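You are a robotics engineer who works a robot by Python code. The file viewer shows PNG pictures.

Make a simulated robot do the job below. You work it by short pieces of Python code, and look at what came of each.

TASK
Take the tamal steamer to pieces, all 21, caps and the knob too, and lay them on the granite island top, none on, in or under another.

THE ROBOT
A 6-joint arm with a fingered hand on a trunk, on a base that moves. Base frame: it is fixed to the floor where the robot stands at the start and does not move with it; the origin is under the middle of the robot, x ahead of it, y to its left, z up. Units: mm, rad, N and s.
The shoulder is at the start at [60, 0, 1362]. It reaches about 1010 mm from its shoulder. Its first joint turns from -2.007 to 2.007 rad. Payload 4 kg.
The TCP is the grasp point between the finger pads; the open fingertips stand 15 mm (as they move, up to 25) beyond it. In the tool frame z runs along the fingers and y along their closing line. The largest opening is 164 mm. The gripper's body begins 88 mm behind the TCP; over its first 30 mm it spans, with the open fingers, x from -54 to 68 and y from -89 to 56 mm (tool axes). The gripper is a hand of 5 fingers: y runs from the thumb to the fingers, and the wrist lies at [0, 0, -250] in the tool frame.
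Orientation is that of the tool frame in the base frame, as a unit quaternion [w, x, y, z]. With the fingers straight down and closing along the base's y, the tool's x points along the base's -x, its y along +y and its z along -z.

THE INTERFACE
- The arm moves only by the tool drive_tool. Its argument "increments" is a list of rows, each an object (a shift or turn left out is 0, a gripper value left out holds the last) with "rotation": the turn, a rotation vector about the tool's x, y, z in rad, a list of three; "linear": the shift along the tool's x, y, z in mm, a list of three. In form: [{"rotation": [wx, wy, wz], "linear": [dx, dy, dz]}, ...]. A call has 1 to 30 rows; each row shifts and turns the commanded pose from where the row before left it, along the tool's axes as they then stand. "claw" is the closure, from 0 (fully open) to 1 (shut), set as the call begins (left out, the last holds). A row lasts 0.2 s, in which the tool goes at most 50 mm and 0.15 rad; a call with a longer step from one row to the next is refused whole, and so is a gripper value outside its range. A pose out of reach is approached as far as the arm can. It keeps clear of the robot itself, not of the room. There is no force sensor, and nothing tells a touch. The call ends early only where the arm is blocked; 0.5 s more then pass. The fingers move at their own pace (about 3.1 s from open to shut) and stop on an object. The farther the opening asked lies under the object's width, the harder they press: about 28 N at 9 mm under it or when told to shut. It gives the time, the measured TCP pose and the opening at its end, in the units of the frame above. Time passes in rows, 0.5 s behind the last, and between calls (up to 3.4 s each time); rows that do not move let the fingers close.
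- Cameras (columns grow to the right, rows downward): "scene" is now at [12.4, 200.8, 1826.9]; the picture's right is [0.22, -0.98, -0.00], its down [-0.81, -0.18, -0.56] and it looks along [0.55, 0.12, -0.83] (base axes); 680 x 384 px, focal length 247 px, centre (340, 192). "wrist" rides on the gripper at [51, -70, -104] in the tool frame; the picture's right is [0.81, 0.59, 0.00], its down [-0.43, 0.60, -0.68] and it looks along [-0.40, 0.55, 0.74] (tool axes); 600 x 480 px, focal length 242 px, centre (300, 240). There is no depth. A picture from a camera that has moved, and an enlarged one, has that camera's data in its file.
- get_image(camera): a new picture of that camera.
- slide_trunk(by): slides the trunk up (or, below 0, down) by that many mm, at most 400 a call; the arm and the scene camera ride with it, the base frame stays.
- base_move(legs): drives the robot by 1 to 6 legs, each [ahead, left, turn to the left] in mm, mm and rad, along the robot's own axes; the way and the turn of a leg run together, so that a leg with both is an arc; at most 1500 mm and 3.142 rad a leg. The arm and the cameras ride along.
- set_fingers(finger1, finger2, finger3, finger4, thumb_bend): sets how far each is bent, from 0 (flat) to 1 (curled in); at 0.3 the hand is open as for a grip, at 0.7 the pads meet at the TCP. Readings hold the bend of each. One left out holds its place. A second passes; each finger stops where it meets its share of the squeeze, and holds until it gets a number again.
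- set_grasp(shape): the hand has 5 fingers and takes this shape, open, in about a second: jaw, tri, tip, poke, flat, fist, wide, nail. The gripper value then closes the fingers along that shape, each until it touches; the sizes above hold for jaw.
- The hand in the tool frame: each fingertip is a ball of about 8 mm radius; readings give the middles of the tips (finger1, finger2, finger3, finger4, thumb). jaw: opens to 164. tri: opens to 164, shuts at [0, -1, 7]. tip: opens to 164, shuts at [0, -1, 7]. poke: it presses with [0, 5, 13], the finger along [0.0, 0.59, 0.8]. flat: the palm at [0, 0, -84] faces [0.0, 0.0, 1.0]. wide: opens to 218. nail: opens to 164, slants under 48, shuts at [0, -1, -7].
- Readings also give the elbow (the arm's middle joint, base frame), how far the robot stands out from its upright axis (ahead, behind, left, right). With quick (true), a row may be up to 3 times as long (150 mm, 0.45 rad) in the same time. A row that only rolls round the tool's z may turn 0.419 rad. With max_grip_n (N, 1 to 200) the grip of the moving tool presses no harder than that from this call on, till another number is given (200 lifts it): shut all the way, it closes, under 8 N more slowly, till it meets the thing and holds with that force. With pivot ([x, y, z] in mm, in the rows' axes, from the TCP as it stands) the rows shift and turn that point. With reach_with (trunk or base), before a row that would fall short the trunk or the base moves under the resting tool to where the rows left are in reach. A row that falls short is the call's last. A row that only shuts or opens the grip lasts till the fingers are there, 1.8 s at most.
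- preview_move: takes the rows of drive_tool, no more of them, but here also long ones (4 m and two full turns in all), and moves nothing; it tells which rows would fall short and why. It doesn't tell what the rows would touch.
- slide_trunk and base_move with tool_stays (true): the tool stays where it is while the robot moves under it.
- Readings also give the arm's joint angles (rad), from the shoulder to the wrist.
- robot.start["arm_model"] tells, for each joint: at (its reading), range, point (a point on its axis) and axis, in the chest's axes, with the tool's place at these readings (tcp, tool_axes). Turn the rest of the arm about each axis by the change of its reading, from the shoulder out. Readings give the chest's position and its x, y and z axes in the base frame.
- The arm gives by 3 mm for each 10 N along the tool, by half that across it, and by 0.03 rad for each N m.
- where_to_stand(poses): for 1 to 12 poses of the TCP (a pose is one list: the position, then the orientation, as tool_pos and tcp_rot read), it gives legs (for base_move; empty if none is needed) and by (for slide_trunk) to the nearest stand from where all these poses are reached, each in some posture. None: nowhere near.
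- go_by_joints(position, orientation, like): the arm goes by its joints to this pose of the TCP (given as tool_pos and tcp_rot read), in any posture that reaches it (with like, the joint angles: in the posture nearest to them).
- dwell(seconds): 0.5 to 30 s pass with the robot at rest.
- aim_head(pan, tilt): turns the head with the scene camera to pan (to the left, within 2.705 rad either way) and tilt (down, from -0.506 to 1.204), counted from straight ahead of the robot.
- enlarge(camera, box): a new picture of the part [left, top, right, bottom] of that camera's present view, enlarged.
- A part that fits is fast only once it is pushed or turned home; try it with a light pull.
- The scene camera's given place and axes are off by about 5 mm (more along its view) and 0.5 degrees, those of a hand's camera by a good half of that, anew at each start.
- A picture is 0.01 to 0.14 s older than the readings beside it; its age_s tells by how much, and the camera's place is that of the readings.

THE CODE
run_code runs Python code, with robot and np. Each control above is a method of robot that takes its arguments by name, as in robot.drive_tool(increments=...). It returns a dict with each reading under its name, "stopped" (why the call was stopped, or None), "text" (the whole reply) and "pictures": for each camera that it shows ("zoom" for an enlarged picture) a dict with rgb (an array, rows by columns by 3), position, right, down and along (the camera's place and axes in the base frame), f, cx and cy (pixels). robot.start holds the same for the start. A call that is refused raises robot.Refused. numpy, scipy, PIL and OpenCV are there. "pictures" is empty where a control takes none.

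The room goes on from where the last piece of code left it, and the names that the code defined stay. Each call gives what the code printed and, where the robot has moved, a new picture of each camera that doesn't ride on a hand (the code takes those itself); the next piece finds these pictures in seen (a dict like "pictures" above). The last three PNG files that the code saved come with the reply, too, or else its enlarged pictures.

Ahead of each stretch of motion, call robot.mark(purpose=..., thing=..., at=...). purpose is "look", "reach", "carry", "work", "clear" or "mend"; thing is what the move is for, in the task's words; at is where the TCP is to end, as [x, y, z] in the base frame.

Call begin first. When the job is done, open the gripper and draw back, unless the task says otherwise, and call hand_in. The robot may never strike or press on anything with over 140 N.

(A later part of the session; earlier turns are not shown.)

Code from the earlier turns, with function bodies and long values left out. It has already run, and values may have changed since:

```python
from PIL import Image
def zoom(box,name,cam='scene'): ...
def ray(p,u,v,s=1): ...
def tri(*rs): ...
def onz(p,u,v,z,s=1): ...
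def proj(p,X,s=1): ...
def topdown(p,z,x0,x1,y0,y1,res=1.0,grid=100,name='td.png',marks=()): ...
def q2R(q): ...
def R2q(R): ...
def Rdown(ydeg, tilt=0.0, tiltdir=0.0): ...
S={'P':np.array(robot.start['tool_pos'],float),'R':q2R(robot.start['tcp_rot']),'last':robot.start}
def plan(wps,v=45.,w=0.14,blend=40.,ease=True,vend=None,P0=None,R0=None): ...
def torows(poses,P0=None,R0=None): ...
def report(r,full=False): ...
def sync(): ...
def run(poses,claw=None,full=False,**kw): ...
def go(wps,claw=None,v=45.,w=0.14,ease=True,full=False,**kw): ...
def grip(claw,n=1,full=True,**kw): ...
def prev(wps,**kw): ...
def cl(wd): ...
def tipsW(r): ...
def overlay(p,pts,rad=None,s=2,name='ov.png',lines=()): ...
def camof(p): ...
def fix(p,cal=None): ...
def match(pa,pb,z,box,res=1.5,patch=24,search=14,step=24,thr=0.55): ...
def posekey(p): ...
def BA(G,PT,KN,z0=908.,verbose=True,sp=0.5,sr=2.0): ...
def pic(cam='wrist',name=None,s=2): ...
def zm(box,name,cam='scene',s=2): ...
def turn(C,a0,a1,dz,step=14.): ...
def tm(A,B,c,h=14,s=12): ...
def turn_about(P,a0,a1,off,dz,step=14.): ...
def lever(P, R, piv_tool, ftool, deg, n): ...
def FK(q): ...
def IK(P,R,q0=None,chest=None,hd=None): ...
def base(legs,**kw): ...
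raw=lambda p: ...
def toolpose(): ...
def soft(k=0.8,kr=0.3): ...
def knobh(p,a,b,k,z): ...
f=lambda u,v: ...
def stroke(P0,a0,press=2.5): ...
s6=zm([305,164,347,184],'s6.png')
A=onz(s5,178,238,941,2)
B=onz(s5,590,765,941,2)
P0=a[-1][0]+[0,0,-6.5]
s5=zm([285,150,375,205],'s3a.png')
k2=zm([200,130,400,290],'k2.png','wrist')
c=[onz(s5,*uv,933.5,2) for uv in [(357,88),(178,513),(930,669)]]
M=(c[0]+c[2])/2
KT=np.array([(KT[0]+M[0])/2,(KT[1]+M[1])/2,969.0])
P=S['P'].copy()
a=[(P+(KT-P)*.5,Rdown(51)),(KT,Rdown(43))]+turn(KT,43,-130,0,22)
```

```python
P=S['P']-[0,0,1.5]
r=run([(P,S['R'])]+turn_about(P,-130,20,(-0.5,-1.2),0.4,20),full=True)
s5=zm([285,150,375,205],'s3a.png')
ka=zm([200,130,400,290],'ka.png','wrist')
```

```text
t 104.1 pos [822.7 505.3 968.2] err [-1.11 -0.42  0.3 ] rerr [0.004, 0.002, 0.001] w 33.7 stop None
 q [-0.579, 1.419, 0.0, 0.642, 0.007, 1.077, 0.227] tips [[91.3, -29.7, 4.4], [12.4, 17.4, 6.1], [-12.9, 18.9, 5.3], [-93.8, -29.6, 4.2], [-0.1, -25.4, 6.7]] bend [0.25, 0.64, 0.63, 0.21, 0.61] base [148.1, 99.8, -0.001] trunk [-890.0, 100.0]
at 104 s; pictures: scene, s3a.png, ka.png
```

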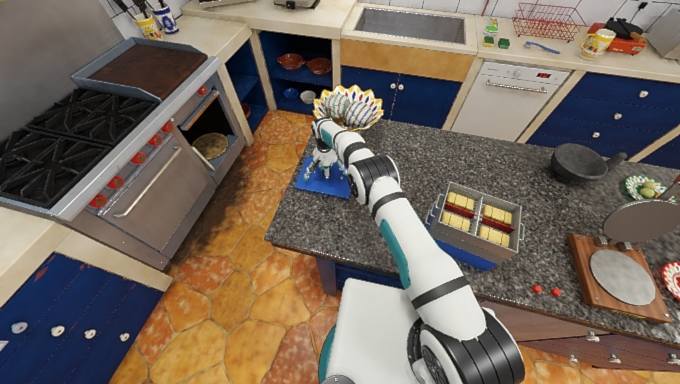

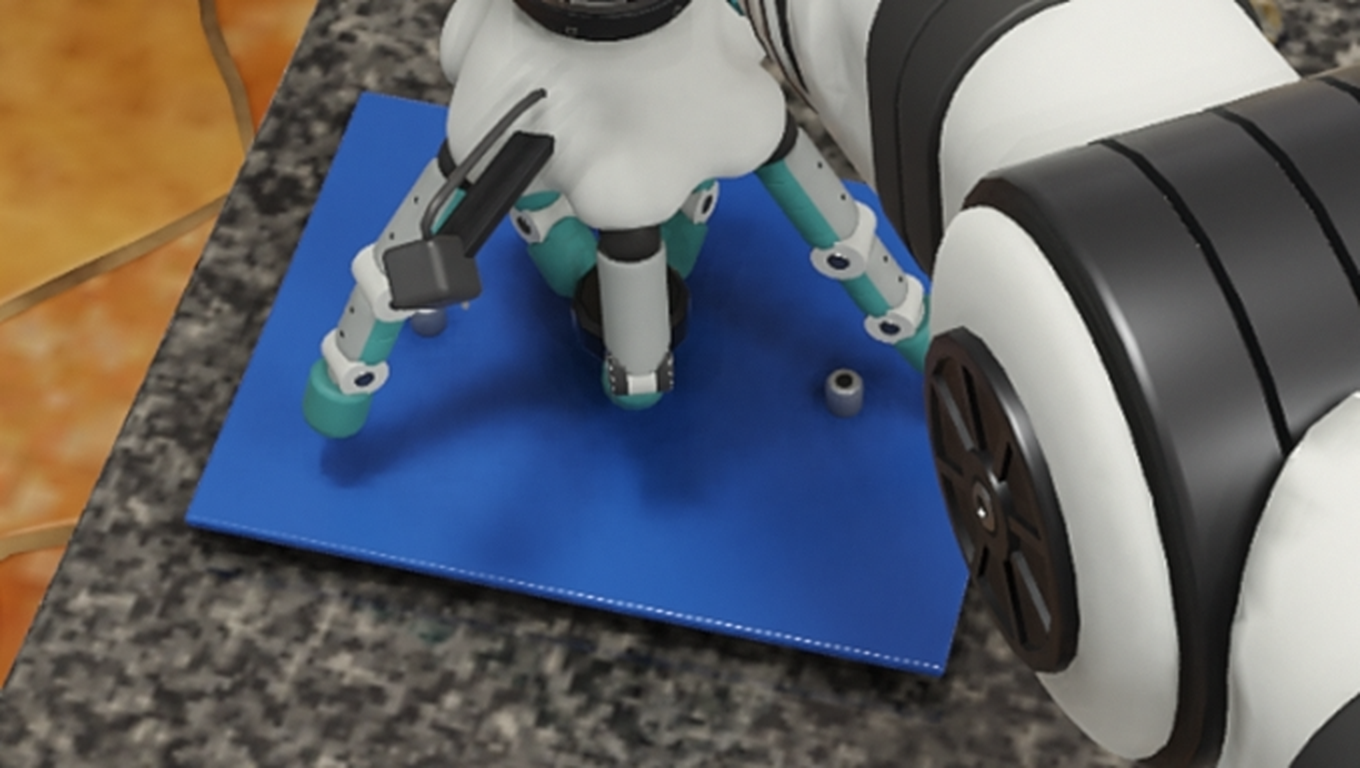

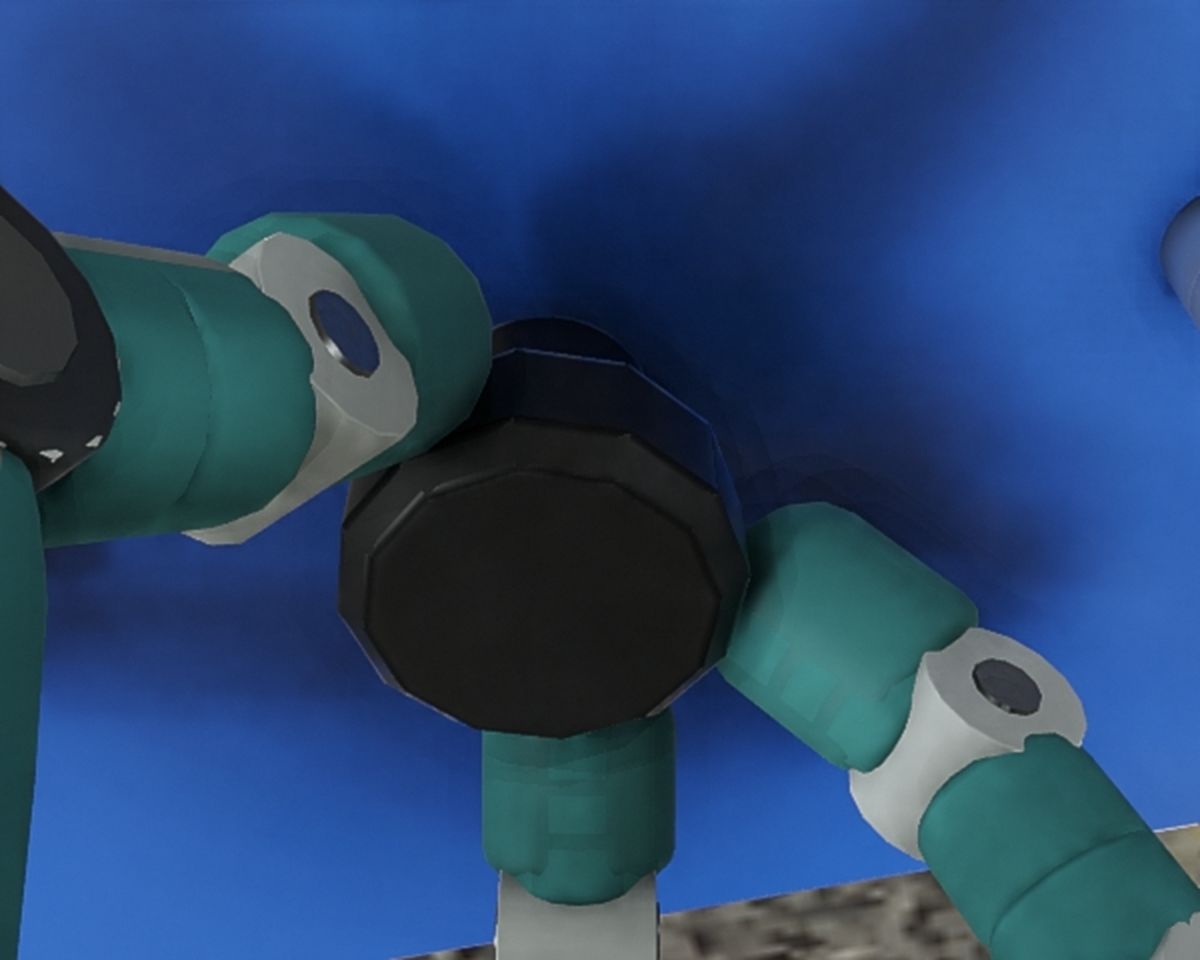

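```python
r=run(turn_about(S['P'].copy(),20,198,(-0.5,-1.2),0.5,20),full=True)
s6a=zm([305,164,347,184],'s6a.png')
P=S['P'].copy()
r=run([(P+[0,0,d],S['R']) for d in (3,7)],full=False)
s6=zm([305,164,347,184],'s6.png')
s5=zm([285,150,375,205],'s3a.png')
```

```text
t 106.3 pos [823.  504.7 969.4] err [1.13 0.7  1.  ] rerr [0.0, -0.003, -0.0] w 33.7 stop None
 q [-0.581, 1.405, 0.0, 0.667, 0.0, 1.063, -2.875] tips [[88.6, -28.1, 5.0], [12.8, 16.8, 5.9], [-12.9, 18.9, 5.3], [-93.8, -29.6, 4.2], [-0.1, -25.4, 6.7]] bend [0.27, 0.64, 0.63, 0.21, 0.61] base [148.2, 99.8, -0.001] trunk [-890.0, 100.0]
t 107.2 pos [821.  503.3 972.9] err [-0.87 -0.7  -2.5 ] rerr [0.002, -0.001, -0.003] w 33.7 stop None
at 107 s; pictures: scene, s6a.png, s6.png, s3a.png
```

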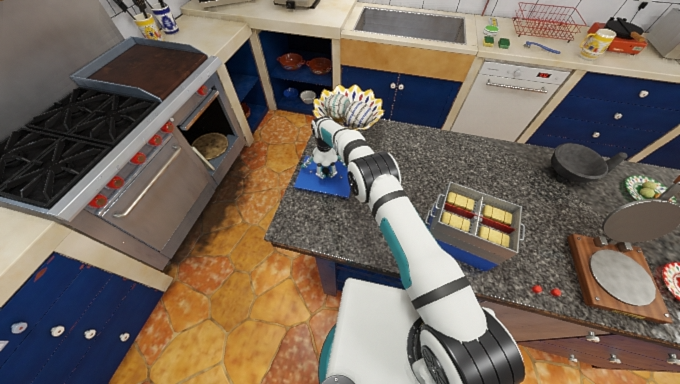

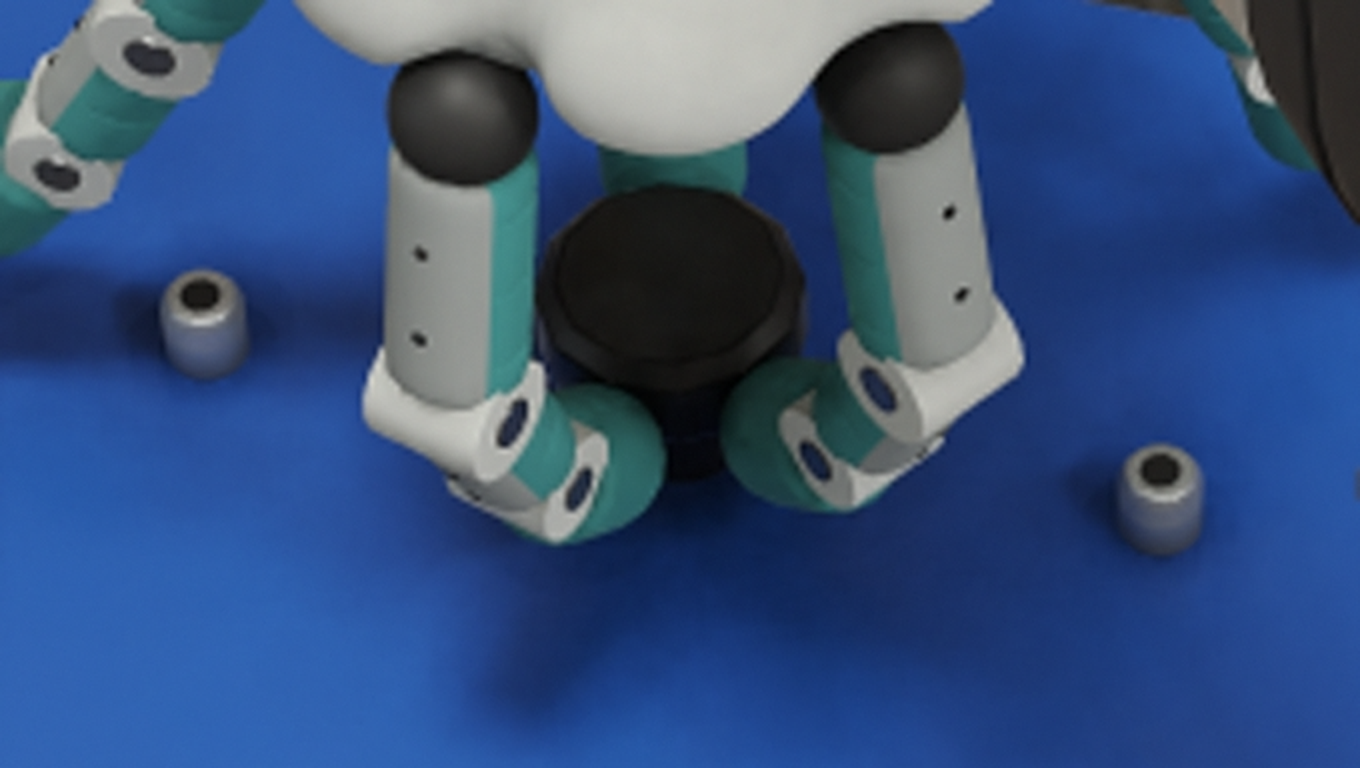

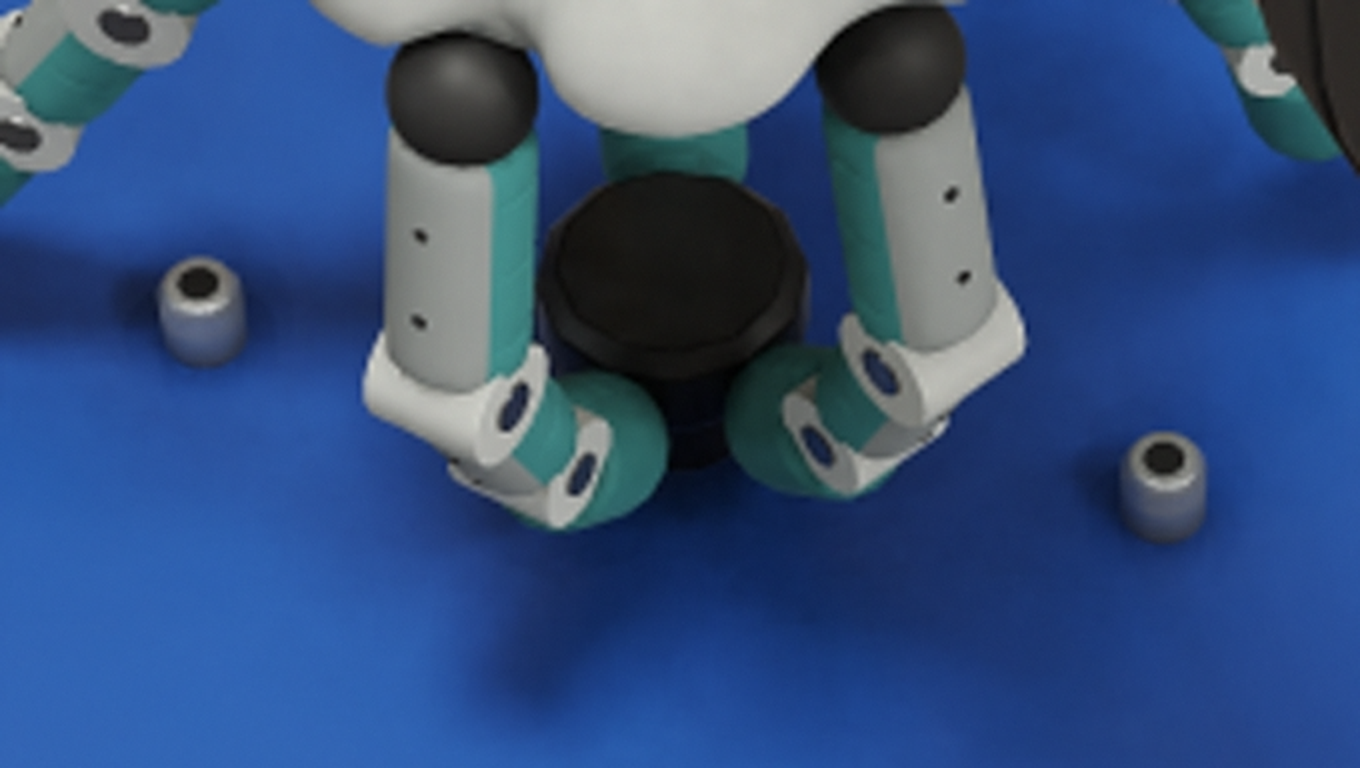

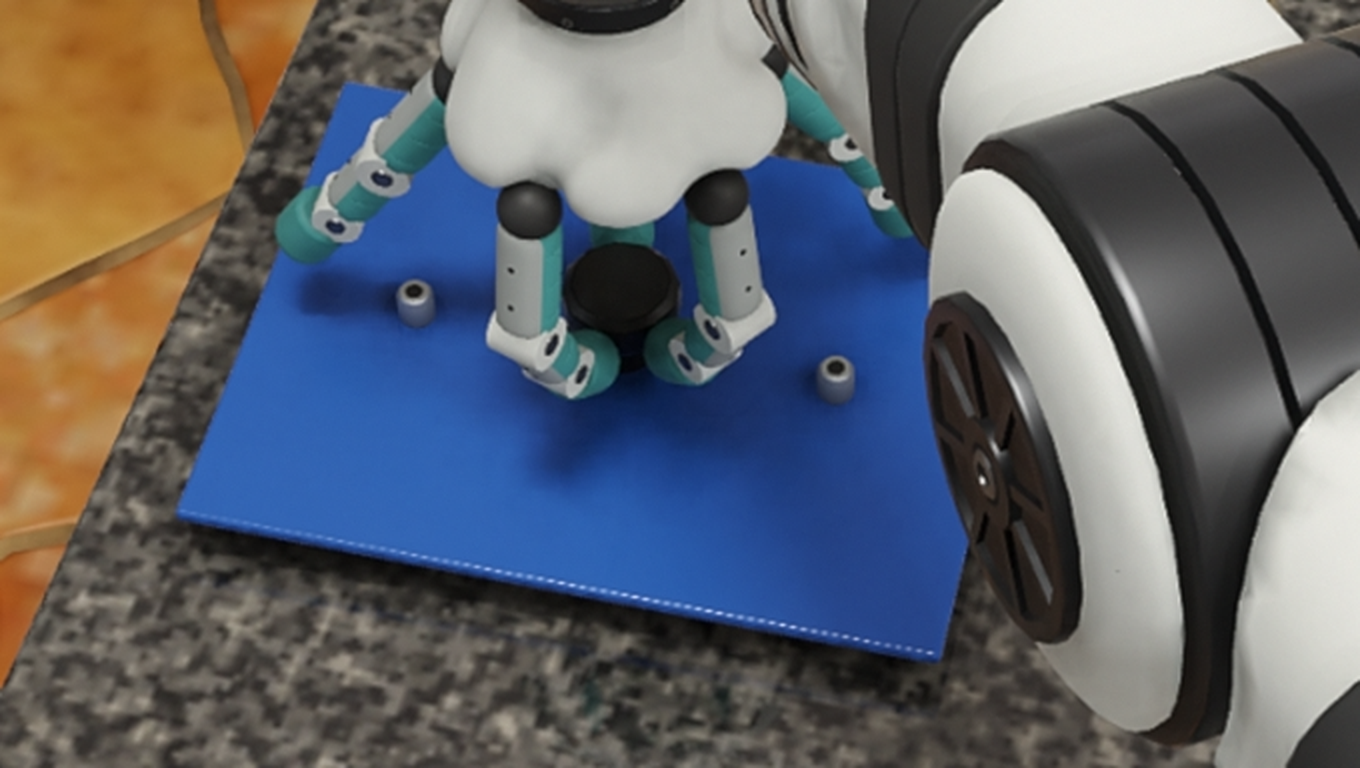

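```python
print('resting',knobh(s6a,(200/2,294/2),(1160/2,470/2),(671/2,274/2),946))
print('lifted',knobh(s6,(198/2,282/2),(1164/2,457/2),(674/2,261/2),949))
w9=zm([240,130,360,226],'w9.png','wrist')
im=np.clip((w9['rgb']/255.)**0.45*255,0,255).astype('u1'); Image.fromarray(im).resize((1200,960),Image.LANCZOS).save('w9.png')
im=np.clip((s6['rgb']/255.)**0.45*255,0,255).astype('u1'); Image.fromarray(im[60:300,220:460]).resize((960,960),Image.LANCZOS).save('s6.png')
```

```text
resting (np.float64(24.05055982523902), [0.2, 0.2], np.float64(139.66339688644067))
lifted (np.float64(24.029879841417596), [0.3, 0.3], np.float64(140.0585862276847))
at 107 s; pictures: w9.png, s6.png
```

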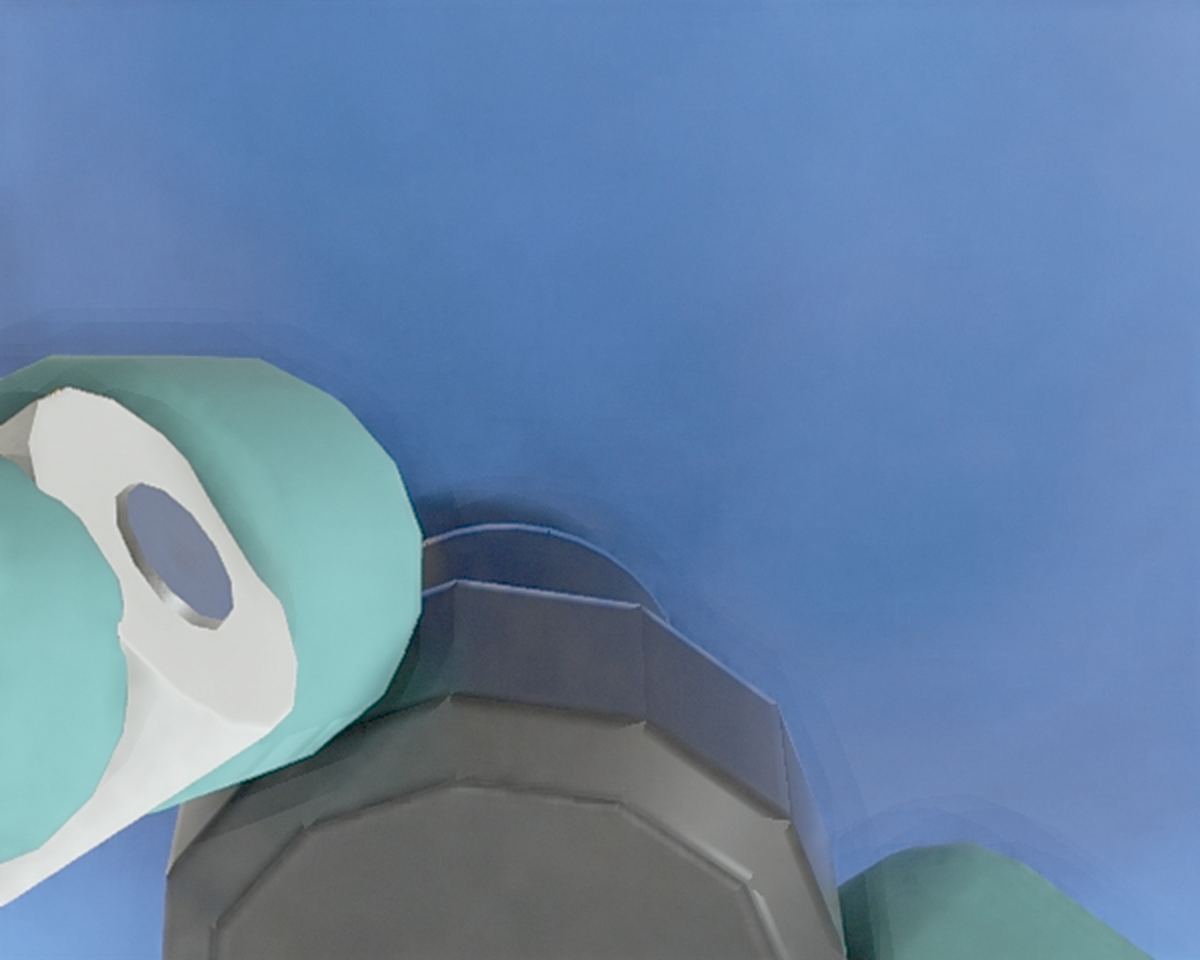

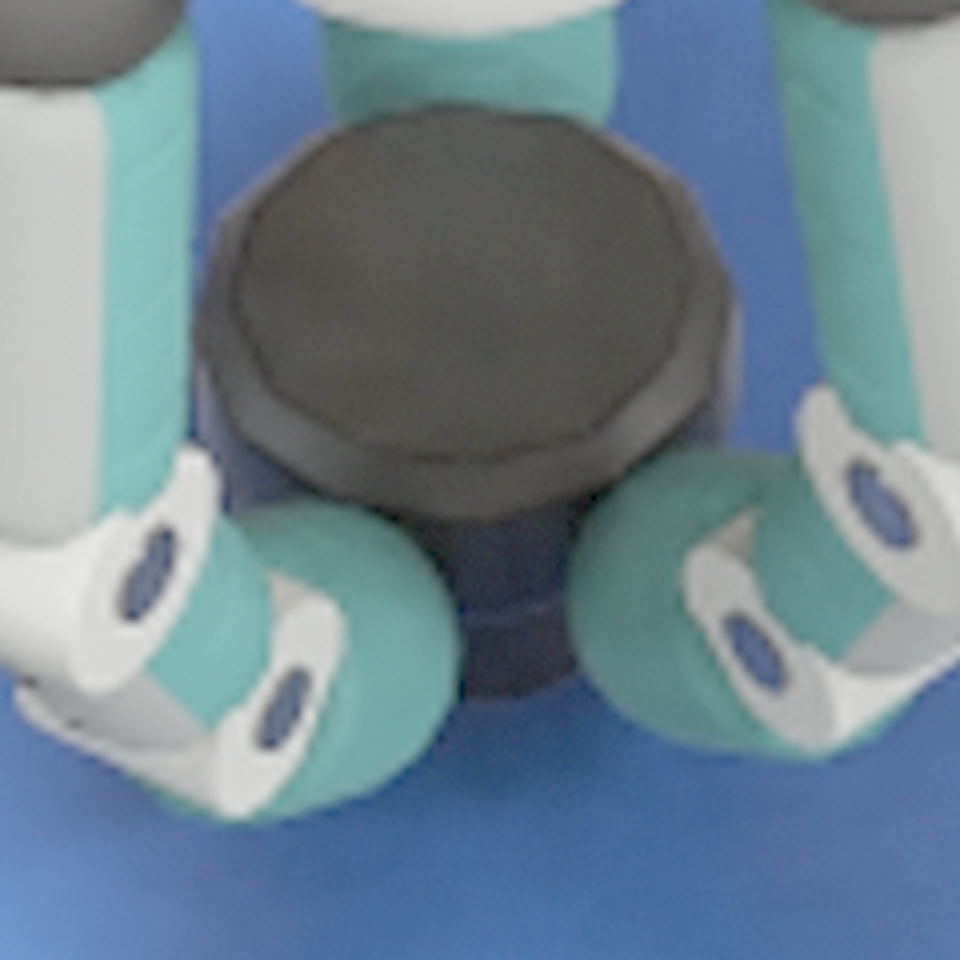

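```python
def stroke2(zg):
    P=S['P'].copy(); Pr=P+[0,0,-6]
    run([(P+[0,0,-3.5],S['R']),(Pr,S['R'])])
    piv=Pr+S['R']@np.array([-0.5,-1.2,0]); piv[2]=zg
    grip(cl(52),full=False)
    Pg=piv-Rdown(-130)@np.array([-0.3,-0.6,0])
    run([(Pg,Rdown(191))]+turn(Pg,191,-130,0,22))
    grip(1.0,n=1,max_grip_n=20,full=False)
    P=Pg-[0,0,1.5]
    run([(P,S['R'])]+turn_about(P,-130,198,(-0.5,-1.0),0.9,21),full=True)
    a=zm([305,164,347,184],'s6a.png')
    P=S['P'].copy(); run([(P+[0,0,d],S['R']) for d in (3,7)])
    return a
s6a=stroke2(970.3)
s6=zm([305,164,347,184],'s6.png')
s5=zm([285,150,375,205],'s3a.png')
```

```text
t 108.0 pos [821.  504.  969.5] err [-0.87  0.    0.1 ] rerr [0.002, -0.001, -0.003] w 33.2 stop None
t 109.7 pos [821.4 504.1 969.2] err [-0.47  0.1  -0.2 ] rerr [0.002, -0.001, -0.003] w 52.9 stop None
t 113.6 pos [822.  503.4 969.5] err [-0.7  -0.79 -0.8 ] rerr [0.0, 0.0, -0.002] w 53.1 stop None
t 115.3 pos [822.4 503.4 969.3] err [-0.3  -0.79 -1.  ] rerr [0.0, 0.0, 0.0] w 33.7 stop None
t 119.2 pos [822.  504.6 970.9] err [-0.16  0.11  1.2 ] rerr [0.003, -0.002, -0.003] w 33.3 stop None
 q [-0.581, 1.408, 0.0, 0.658, 0.003, 1.073, -2.876] tips [[88.8, -28.6, 4.6], [12.6, 18.4, 6.4], [-14.0, 18.8, 7.7], [-90.3, -29.9, 4.1], [-0.2, -24.8, 6.0]] bend [0.27, 0.64, 0.62, 0.25, 0.61] base [148.2, 99.8, -0.001] trunk [-890.0, 100.0]
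t 119.9 pos [821.3 503.6 976.7] err [-0.86 -0.89  0.  ] rerr [0.001, 0.002, -0.003] w 33.4 stop None
at 120 s; pictures: scene, s6a.png, s6.png, s3a.png
```

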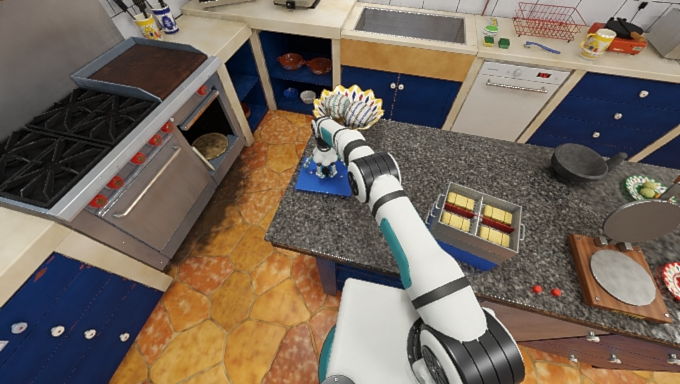

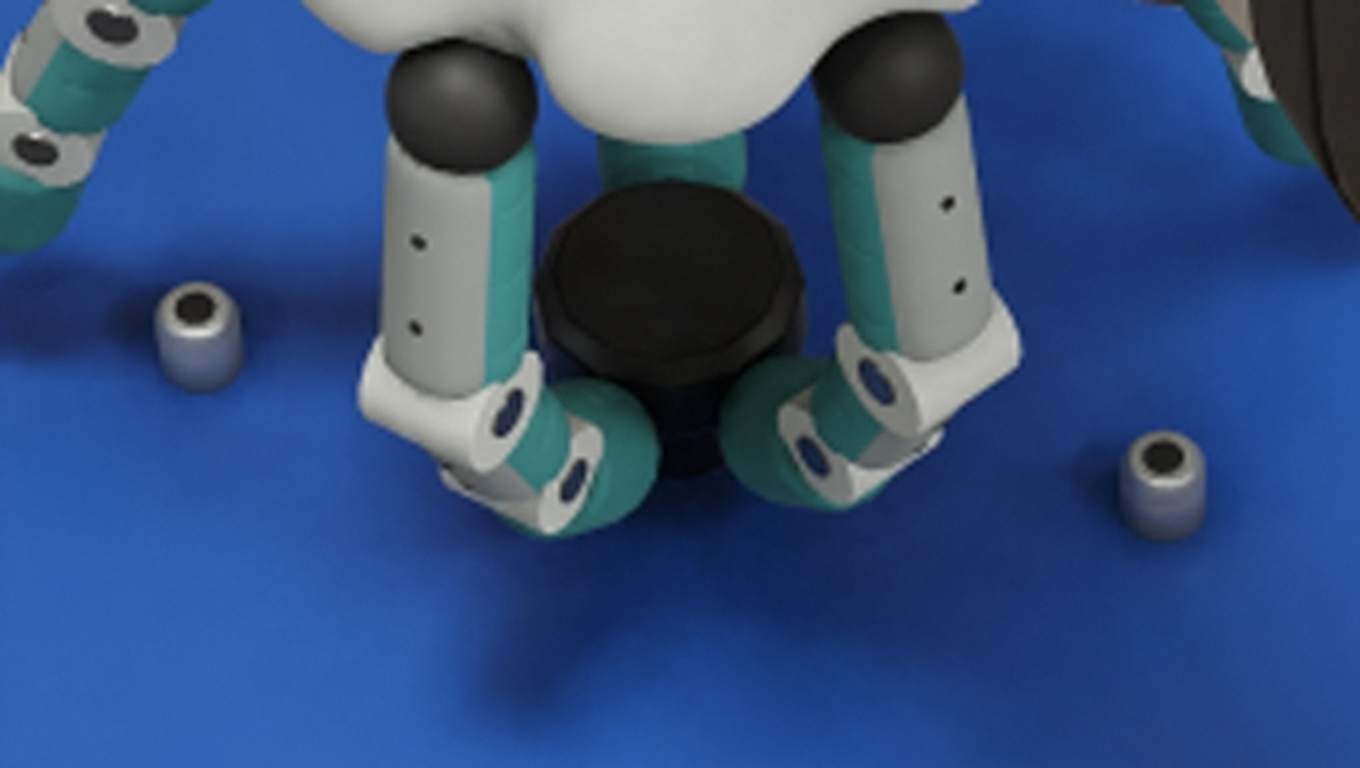

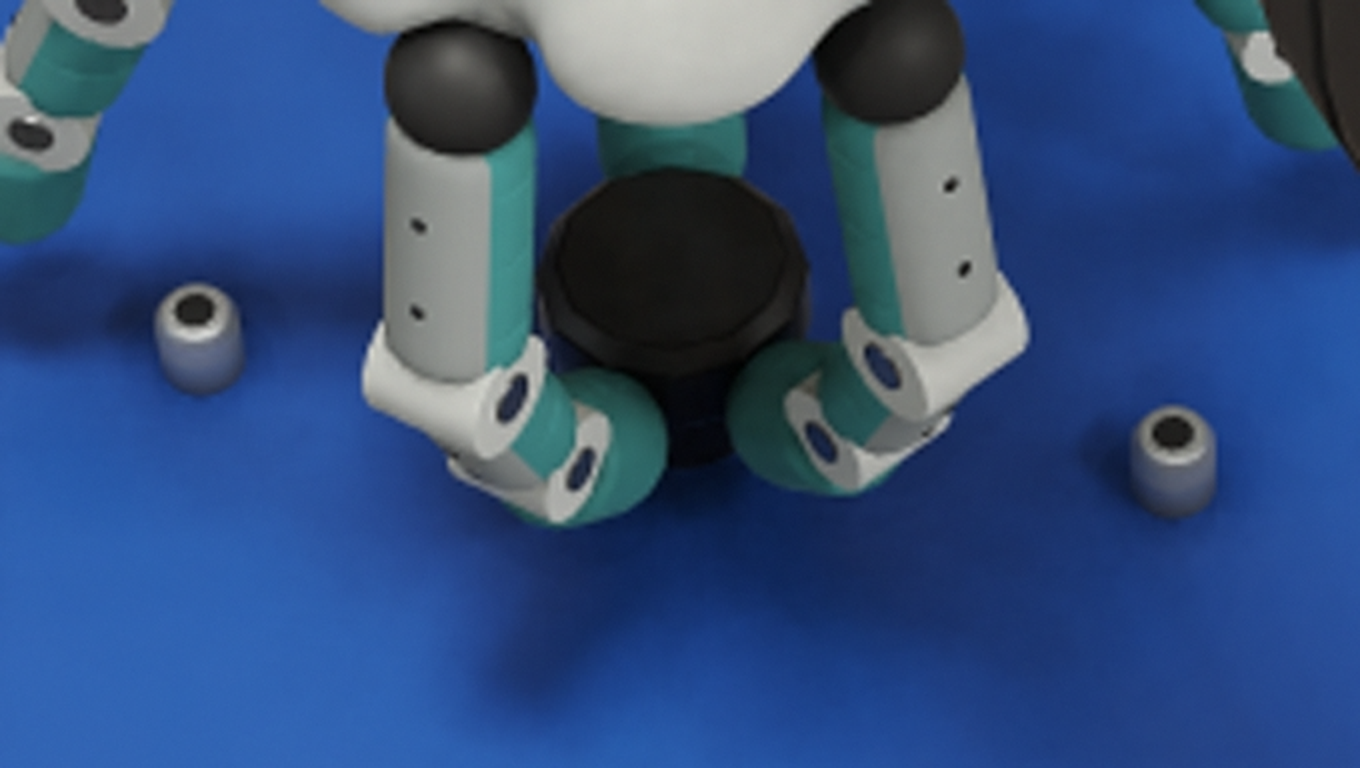

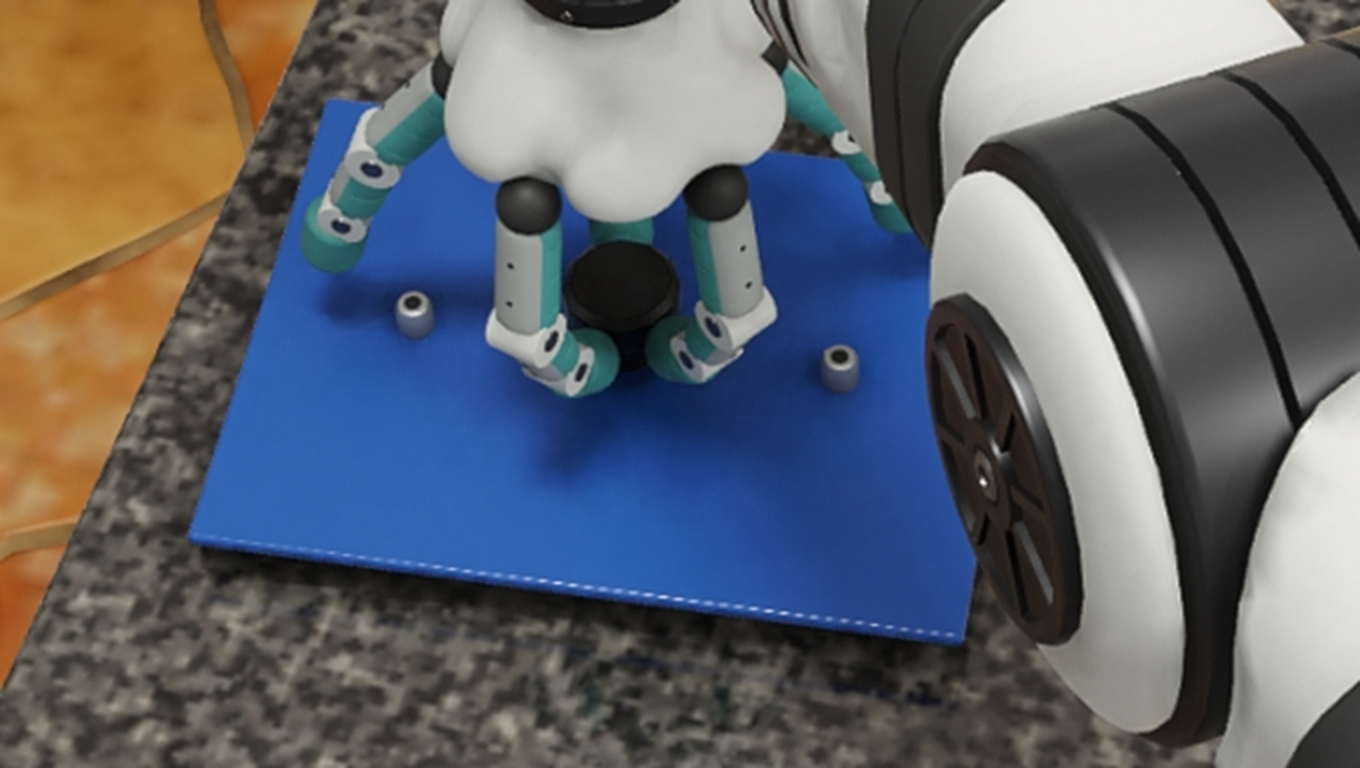

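```python
print('resting',knobh(s6a,(195/2,307/2),(1163/2,457/2),(670/2,269/2),946))
print('lifted',knobh(s6,(195/2,309/2),(1173/2,432/2),(673/2,257/2),949))
```

```text
resting (np.float64(25.195419712130047), [0.2, 0.2], np.float64(139.66452893086696))
lifted (np.float64(25.27052392454209), [0.0, 0.0], np.float64(139.68777866918168))
at 120 s; pictures: none, as the robot has not moved
```

```python
s6a=stroke2(971.3)
s6=zm([305,164,347,184],'s6.png')
s5=zm([285,150,375,205],'s3a.png')
```

```text
t 120.6 pos [821.5 503.6 972.5] err [-0.66 -0.89  1.8 ] rerr [0.003, 0.0, -0.003] w 33.1 stop None
t 122.3 pos [821.8 503.8 972.5] err [-0.36 -0.69  1.8 ] rerr [0.003, 0.0, -0.003] w 53.2 stop None
t 126.0 pos [823.  503.4 972. ] err [ 0.01 -1.29  0.7 ] rerr [0.001, 0.002, -0.004] w 53.2 stop None
t 127.3 pos [823.  504.6 973. ] err [ 0.01 -0.09  1.7 ] rerr [-0.001, 0.004, -0.002] w 33.8 stop None
t 131.2 pos [822.9 504.6 972.3] err [ 0.45 -0.39  1.6 ] rerr [0.001, -0.006, -0.003] w 33.7 stop None
 q [-0.583, 1.398, 0.0, 0.674, -0.002, 1.063, -2.871] tips [[88.4, -28.4, 4.8], [13.1, 17.7, 5.4], [-13.5, 18.8, 6.7], [-88.8, -28.5, 4.8], [-0.2, -26.3, 6.3]] bend [0.27, 0.64, 0.63, 0.27, 0.6] base [148.2, 99.8, -0.001] trunk [-890.0, 100.0]
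t 132.0 pos [821.7 505.1 979.1] err [-0.75  0.11  1.4 ] rerr [0.002, -0.004, -0.006] w 33.8 stop None
at 132 s; pictures: scene, s6a.png, s6.png, s3a.png
```

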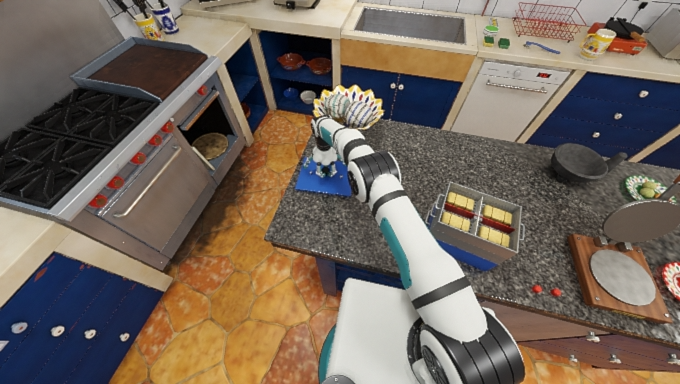

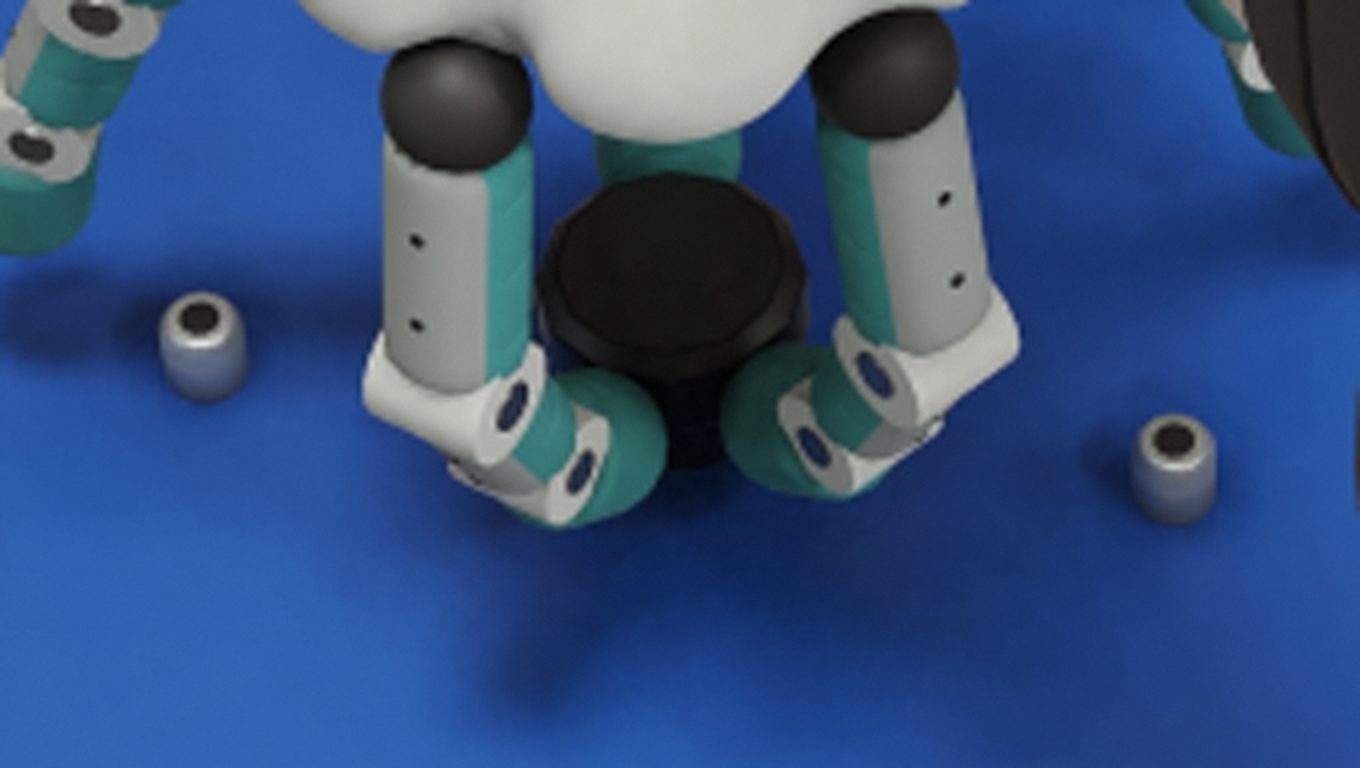

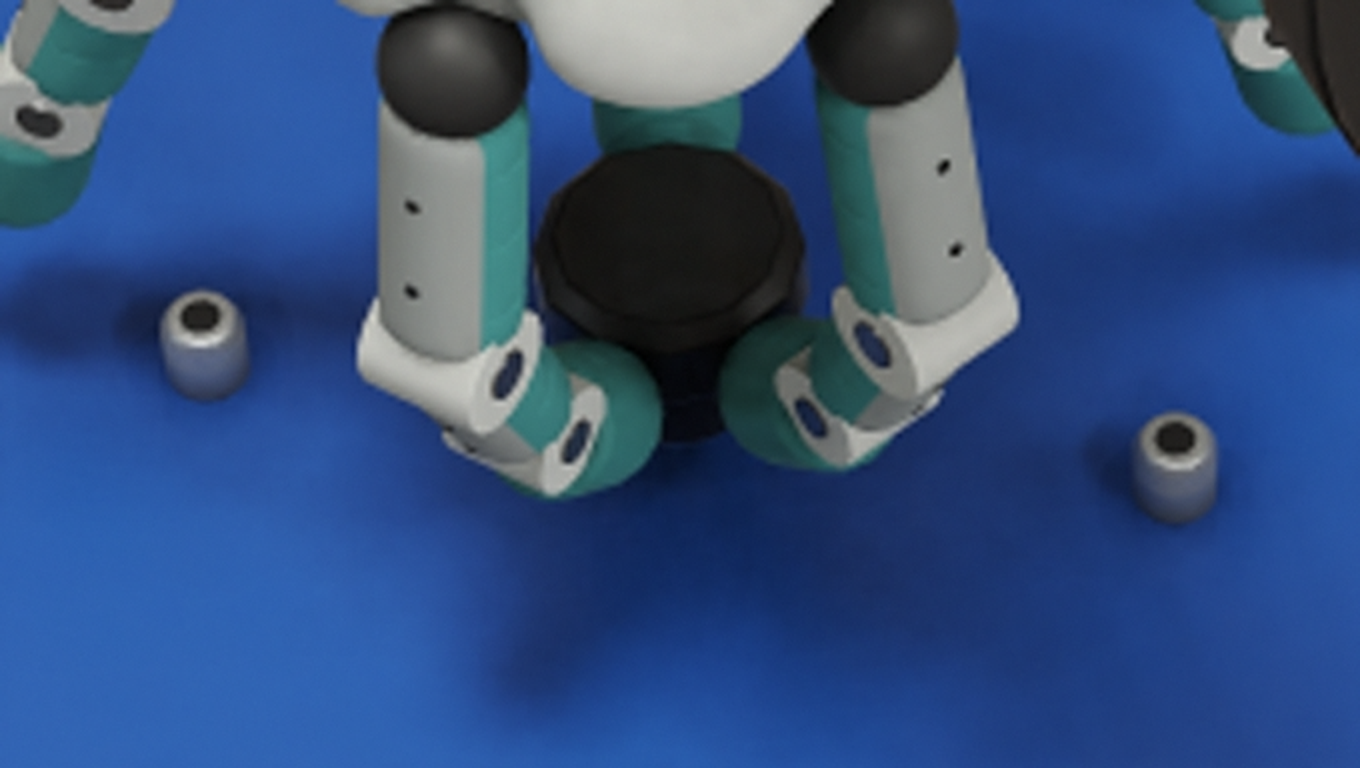

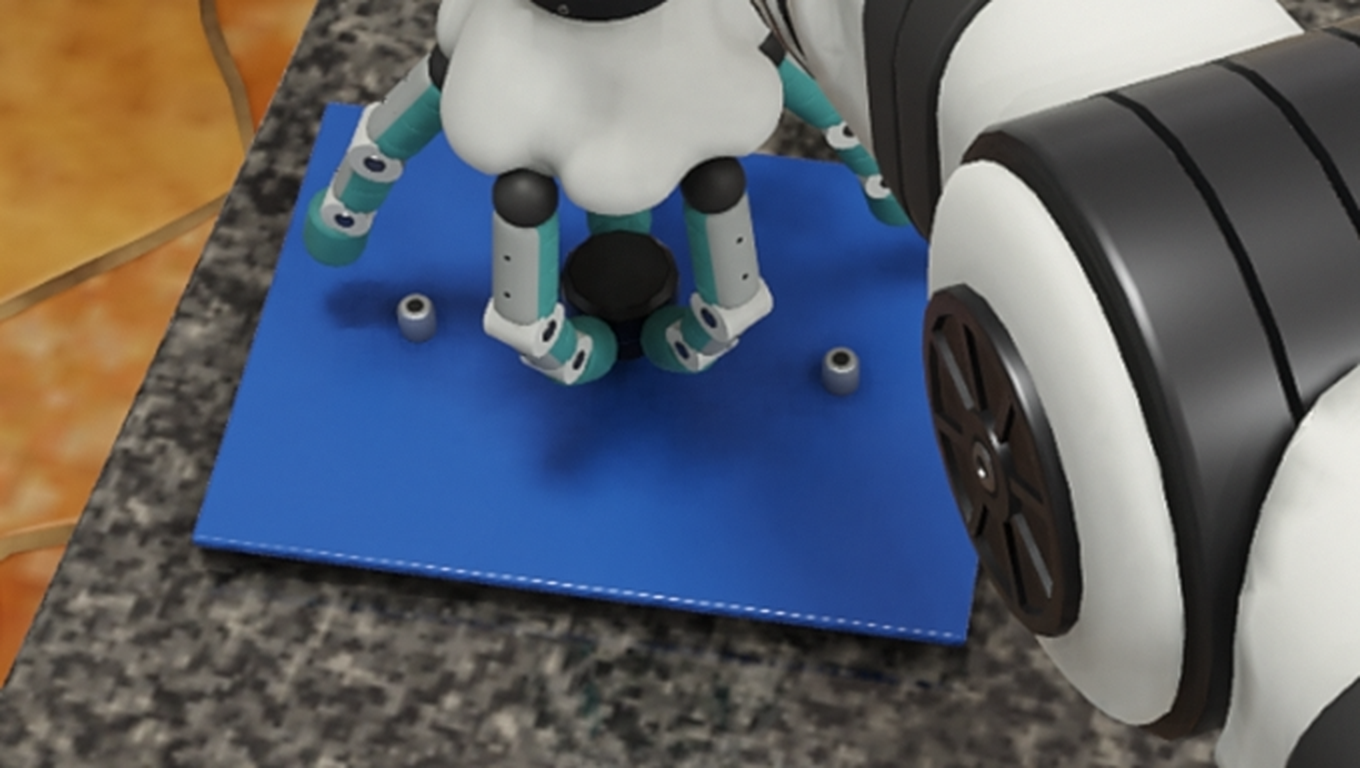

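```python
robot.mark(purpose='carry',thing='black knob',at=[505,-262,955])
P=S['P'].copy()
r=go([(P+[0,0,25],None,12),(P+[-30,-40,80],Rdown(185),30)],full=True)
s6=zm([295,135,375,200],'s6.png')
w9=zm([200,60,400,290],'w9.png','wrist')
```

```text
t 133.8 pos [ 790.8  462.3 1058.7] err [-1.65 -2.69  1.  ] rerr [0.003, -0.003, -0.004] w 33.0 stop None
 q [-0.557, 1.042, 0.0, 1.126, 0.002, 0.967, -2.669] tips [[89.2, -29.0, 4.3], [11.5, 16.8, 6.5], [-13.5, 18.8, 6.7], [-89.5, -28.8, 5.0], [-0.9, -27.0, 5.6]] bend [0.27, 0.64, 0.63, 0.27, 0.61] base [148.1, 99.8, -0.001] trunk [-890.0, 100.0]
at 134 s; pictures: scene, s6.png, w9.png
```

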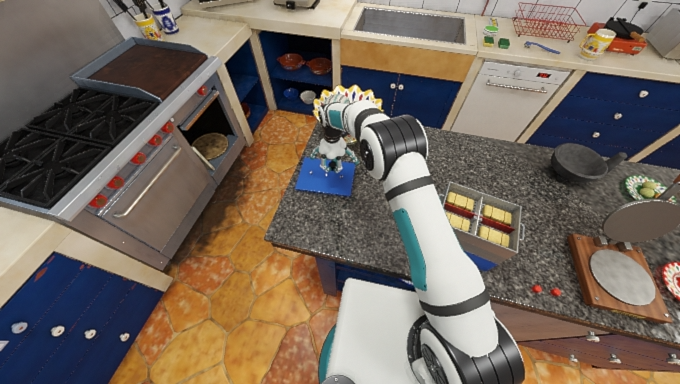

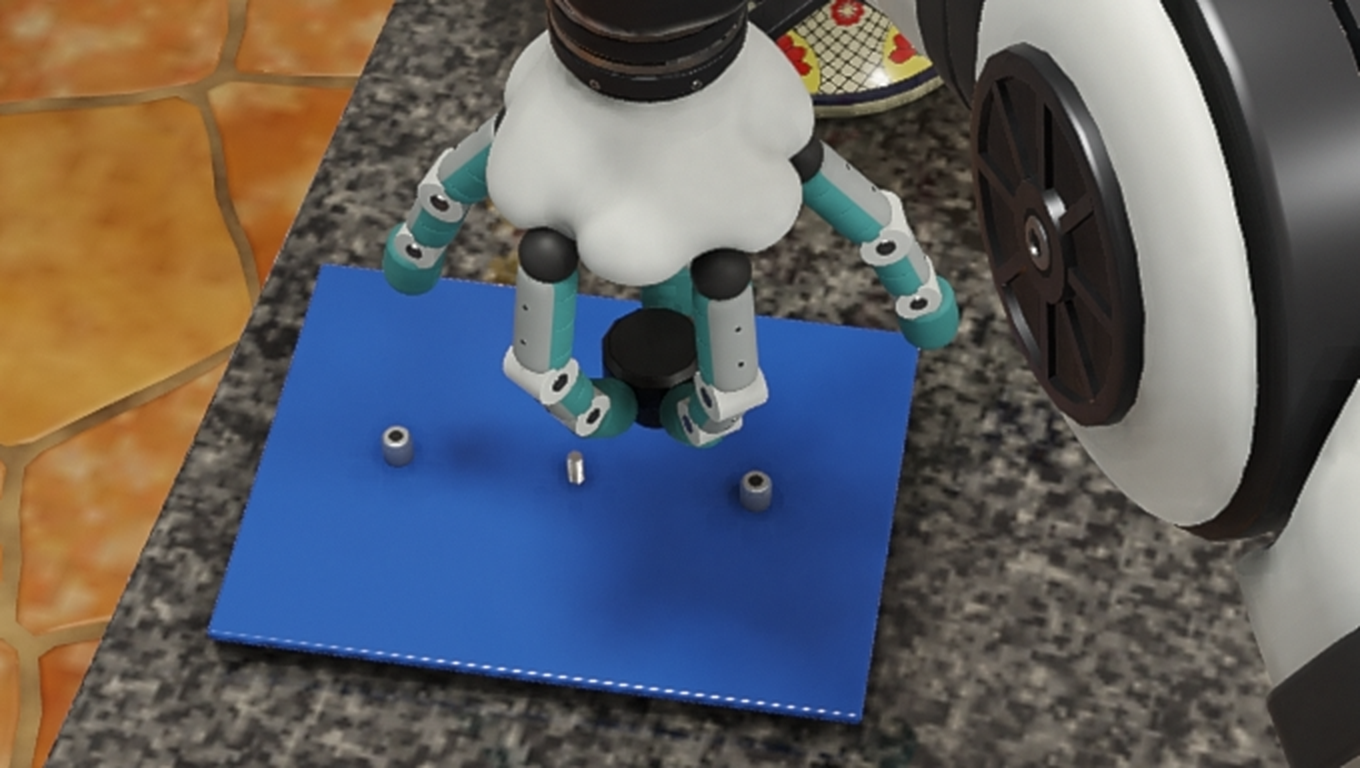

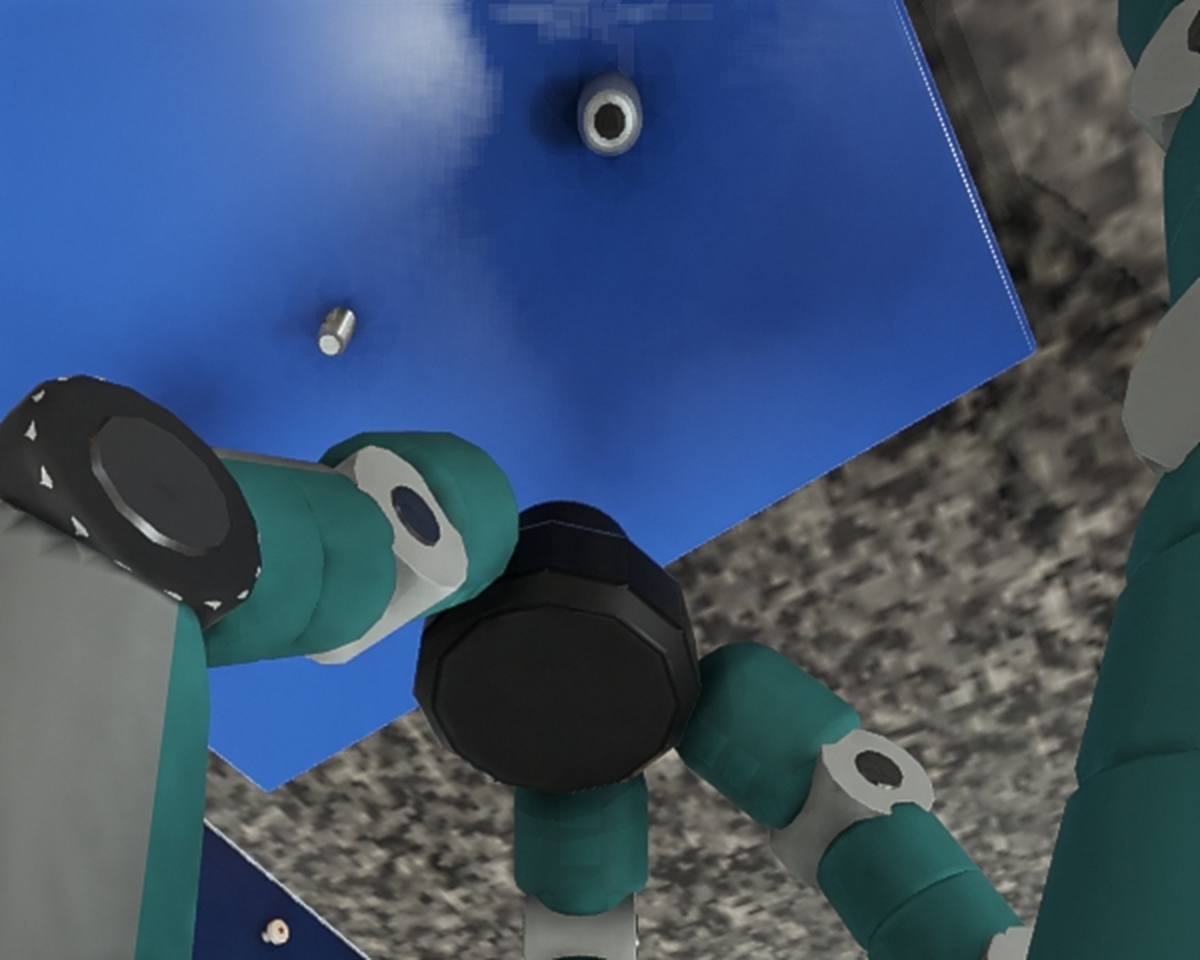

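```python
t1=zm([430,178,530,256],'t1.png')
t2=zm([458,198,502,228],'t2.png')
soft(0.8)
r=go([([700,220,1190],Rdown(150)),([560,-120,1205],Rdown(105)),([505,-262,1170],Rdown(90)),([505,-262,985],Rdown(90)),([505,-262,955.5],None,12)],full=True)
w4=zm([200,100,400,260],'wb.png','wrist')
```

```text
t 140.4 pos [ 502.9 -260.6  952.1] err [-2.1  1.4 -3.4] rerr [0.002, -0.0, 0.0] w 33.6 stop None
 q [0.892, 0.836, 0.0, 1.953, 0.005, 0.353, -2.47] tips [[89.2, -29.0, 4.3], [11.5, 16.8, 6.5], [-12.5, 17.8, 6.7], [-89.5, -28.8, 5.0], [0.0, -25.9, 6.2]] bend [0.27, 0.64, 0.63, 0.28, 0.6] base [148.1, 99.8, -0.001] trunk [-890.0, 100.0]
at 140 s; pictures: scene, t1.png, t2.png, wb.png
```

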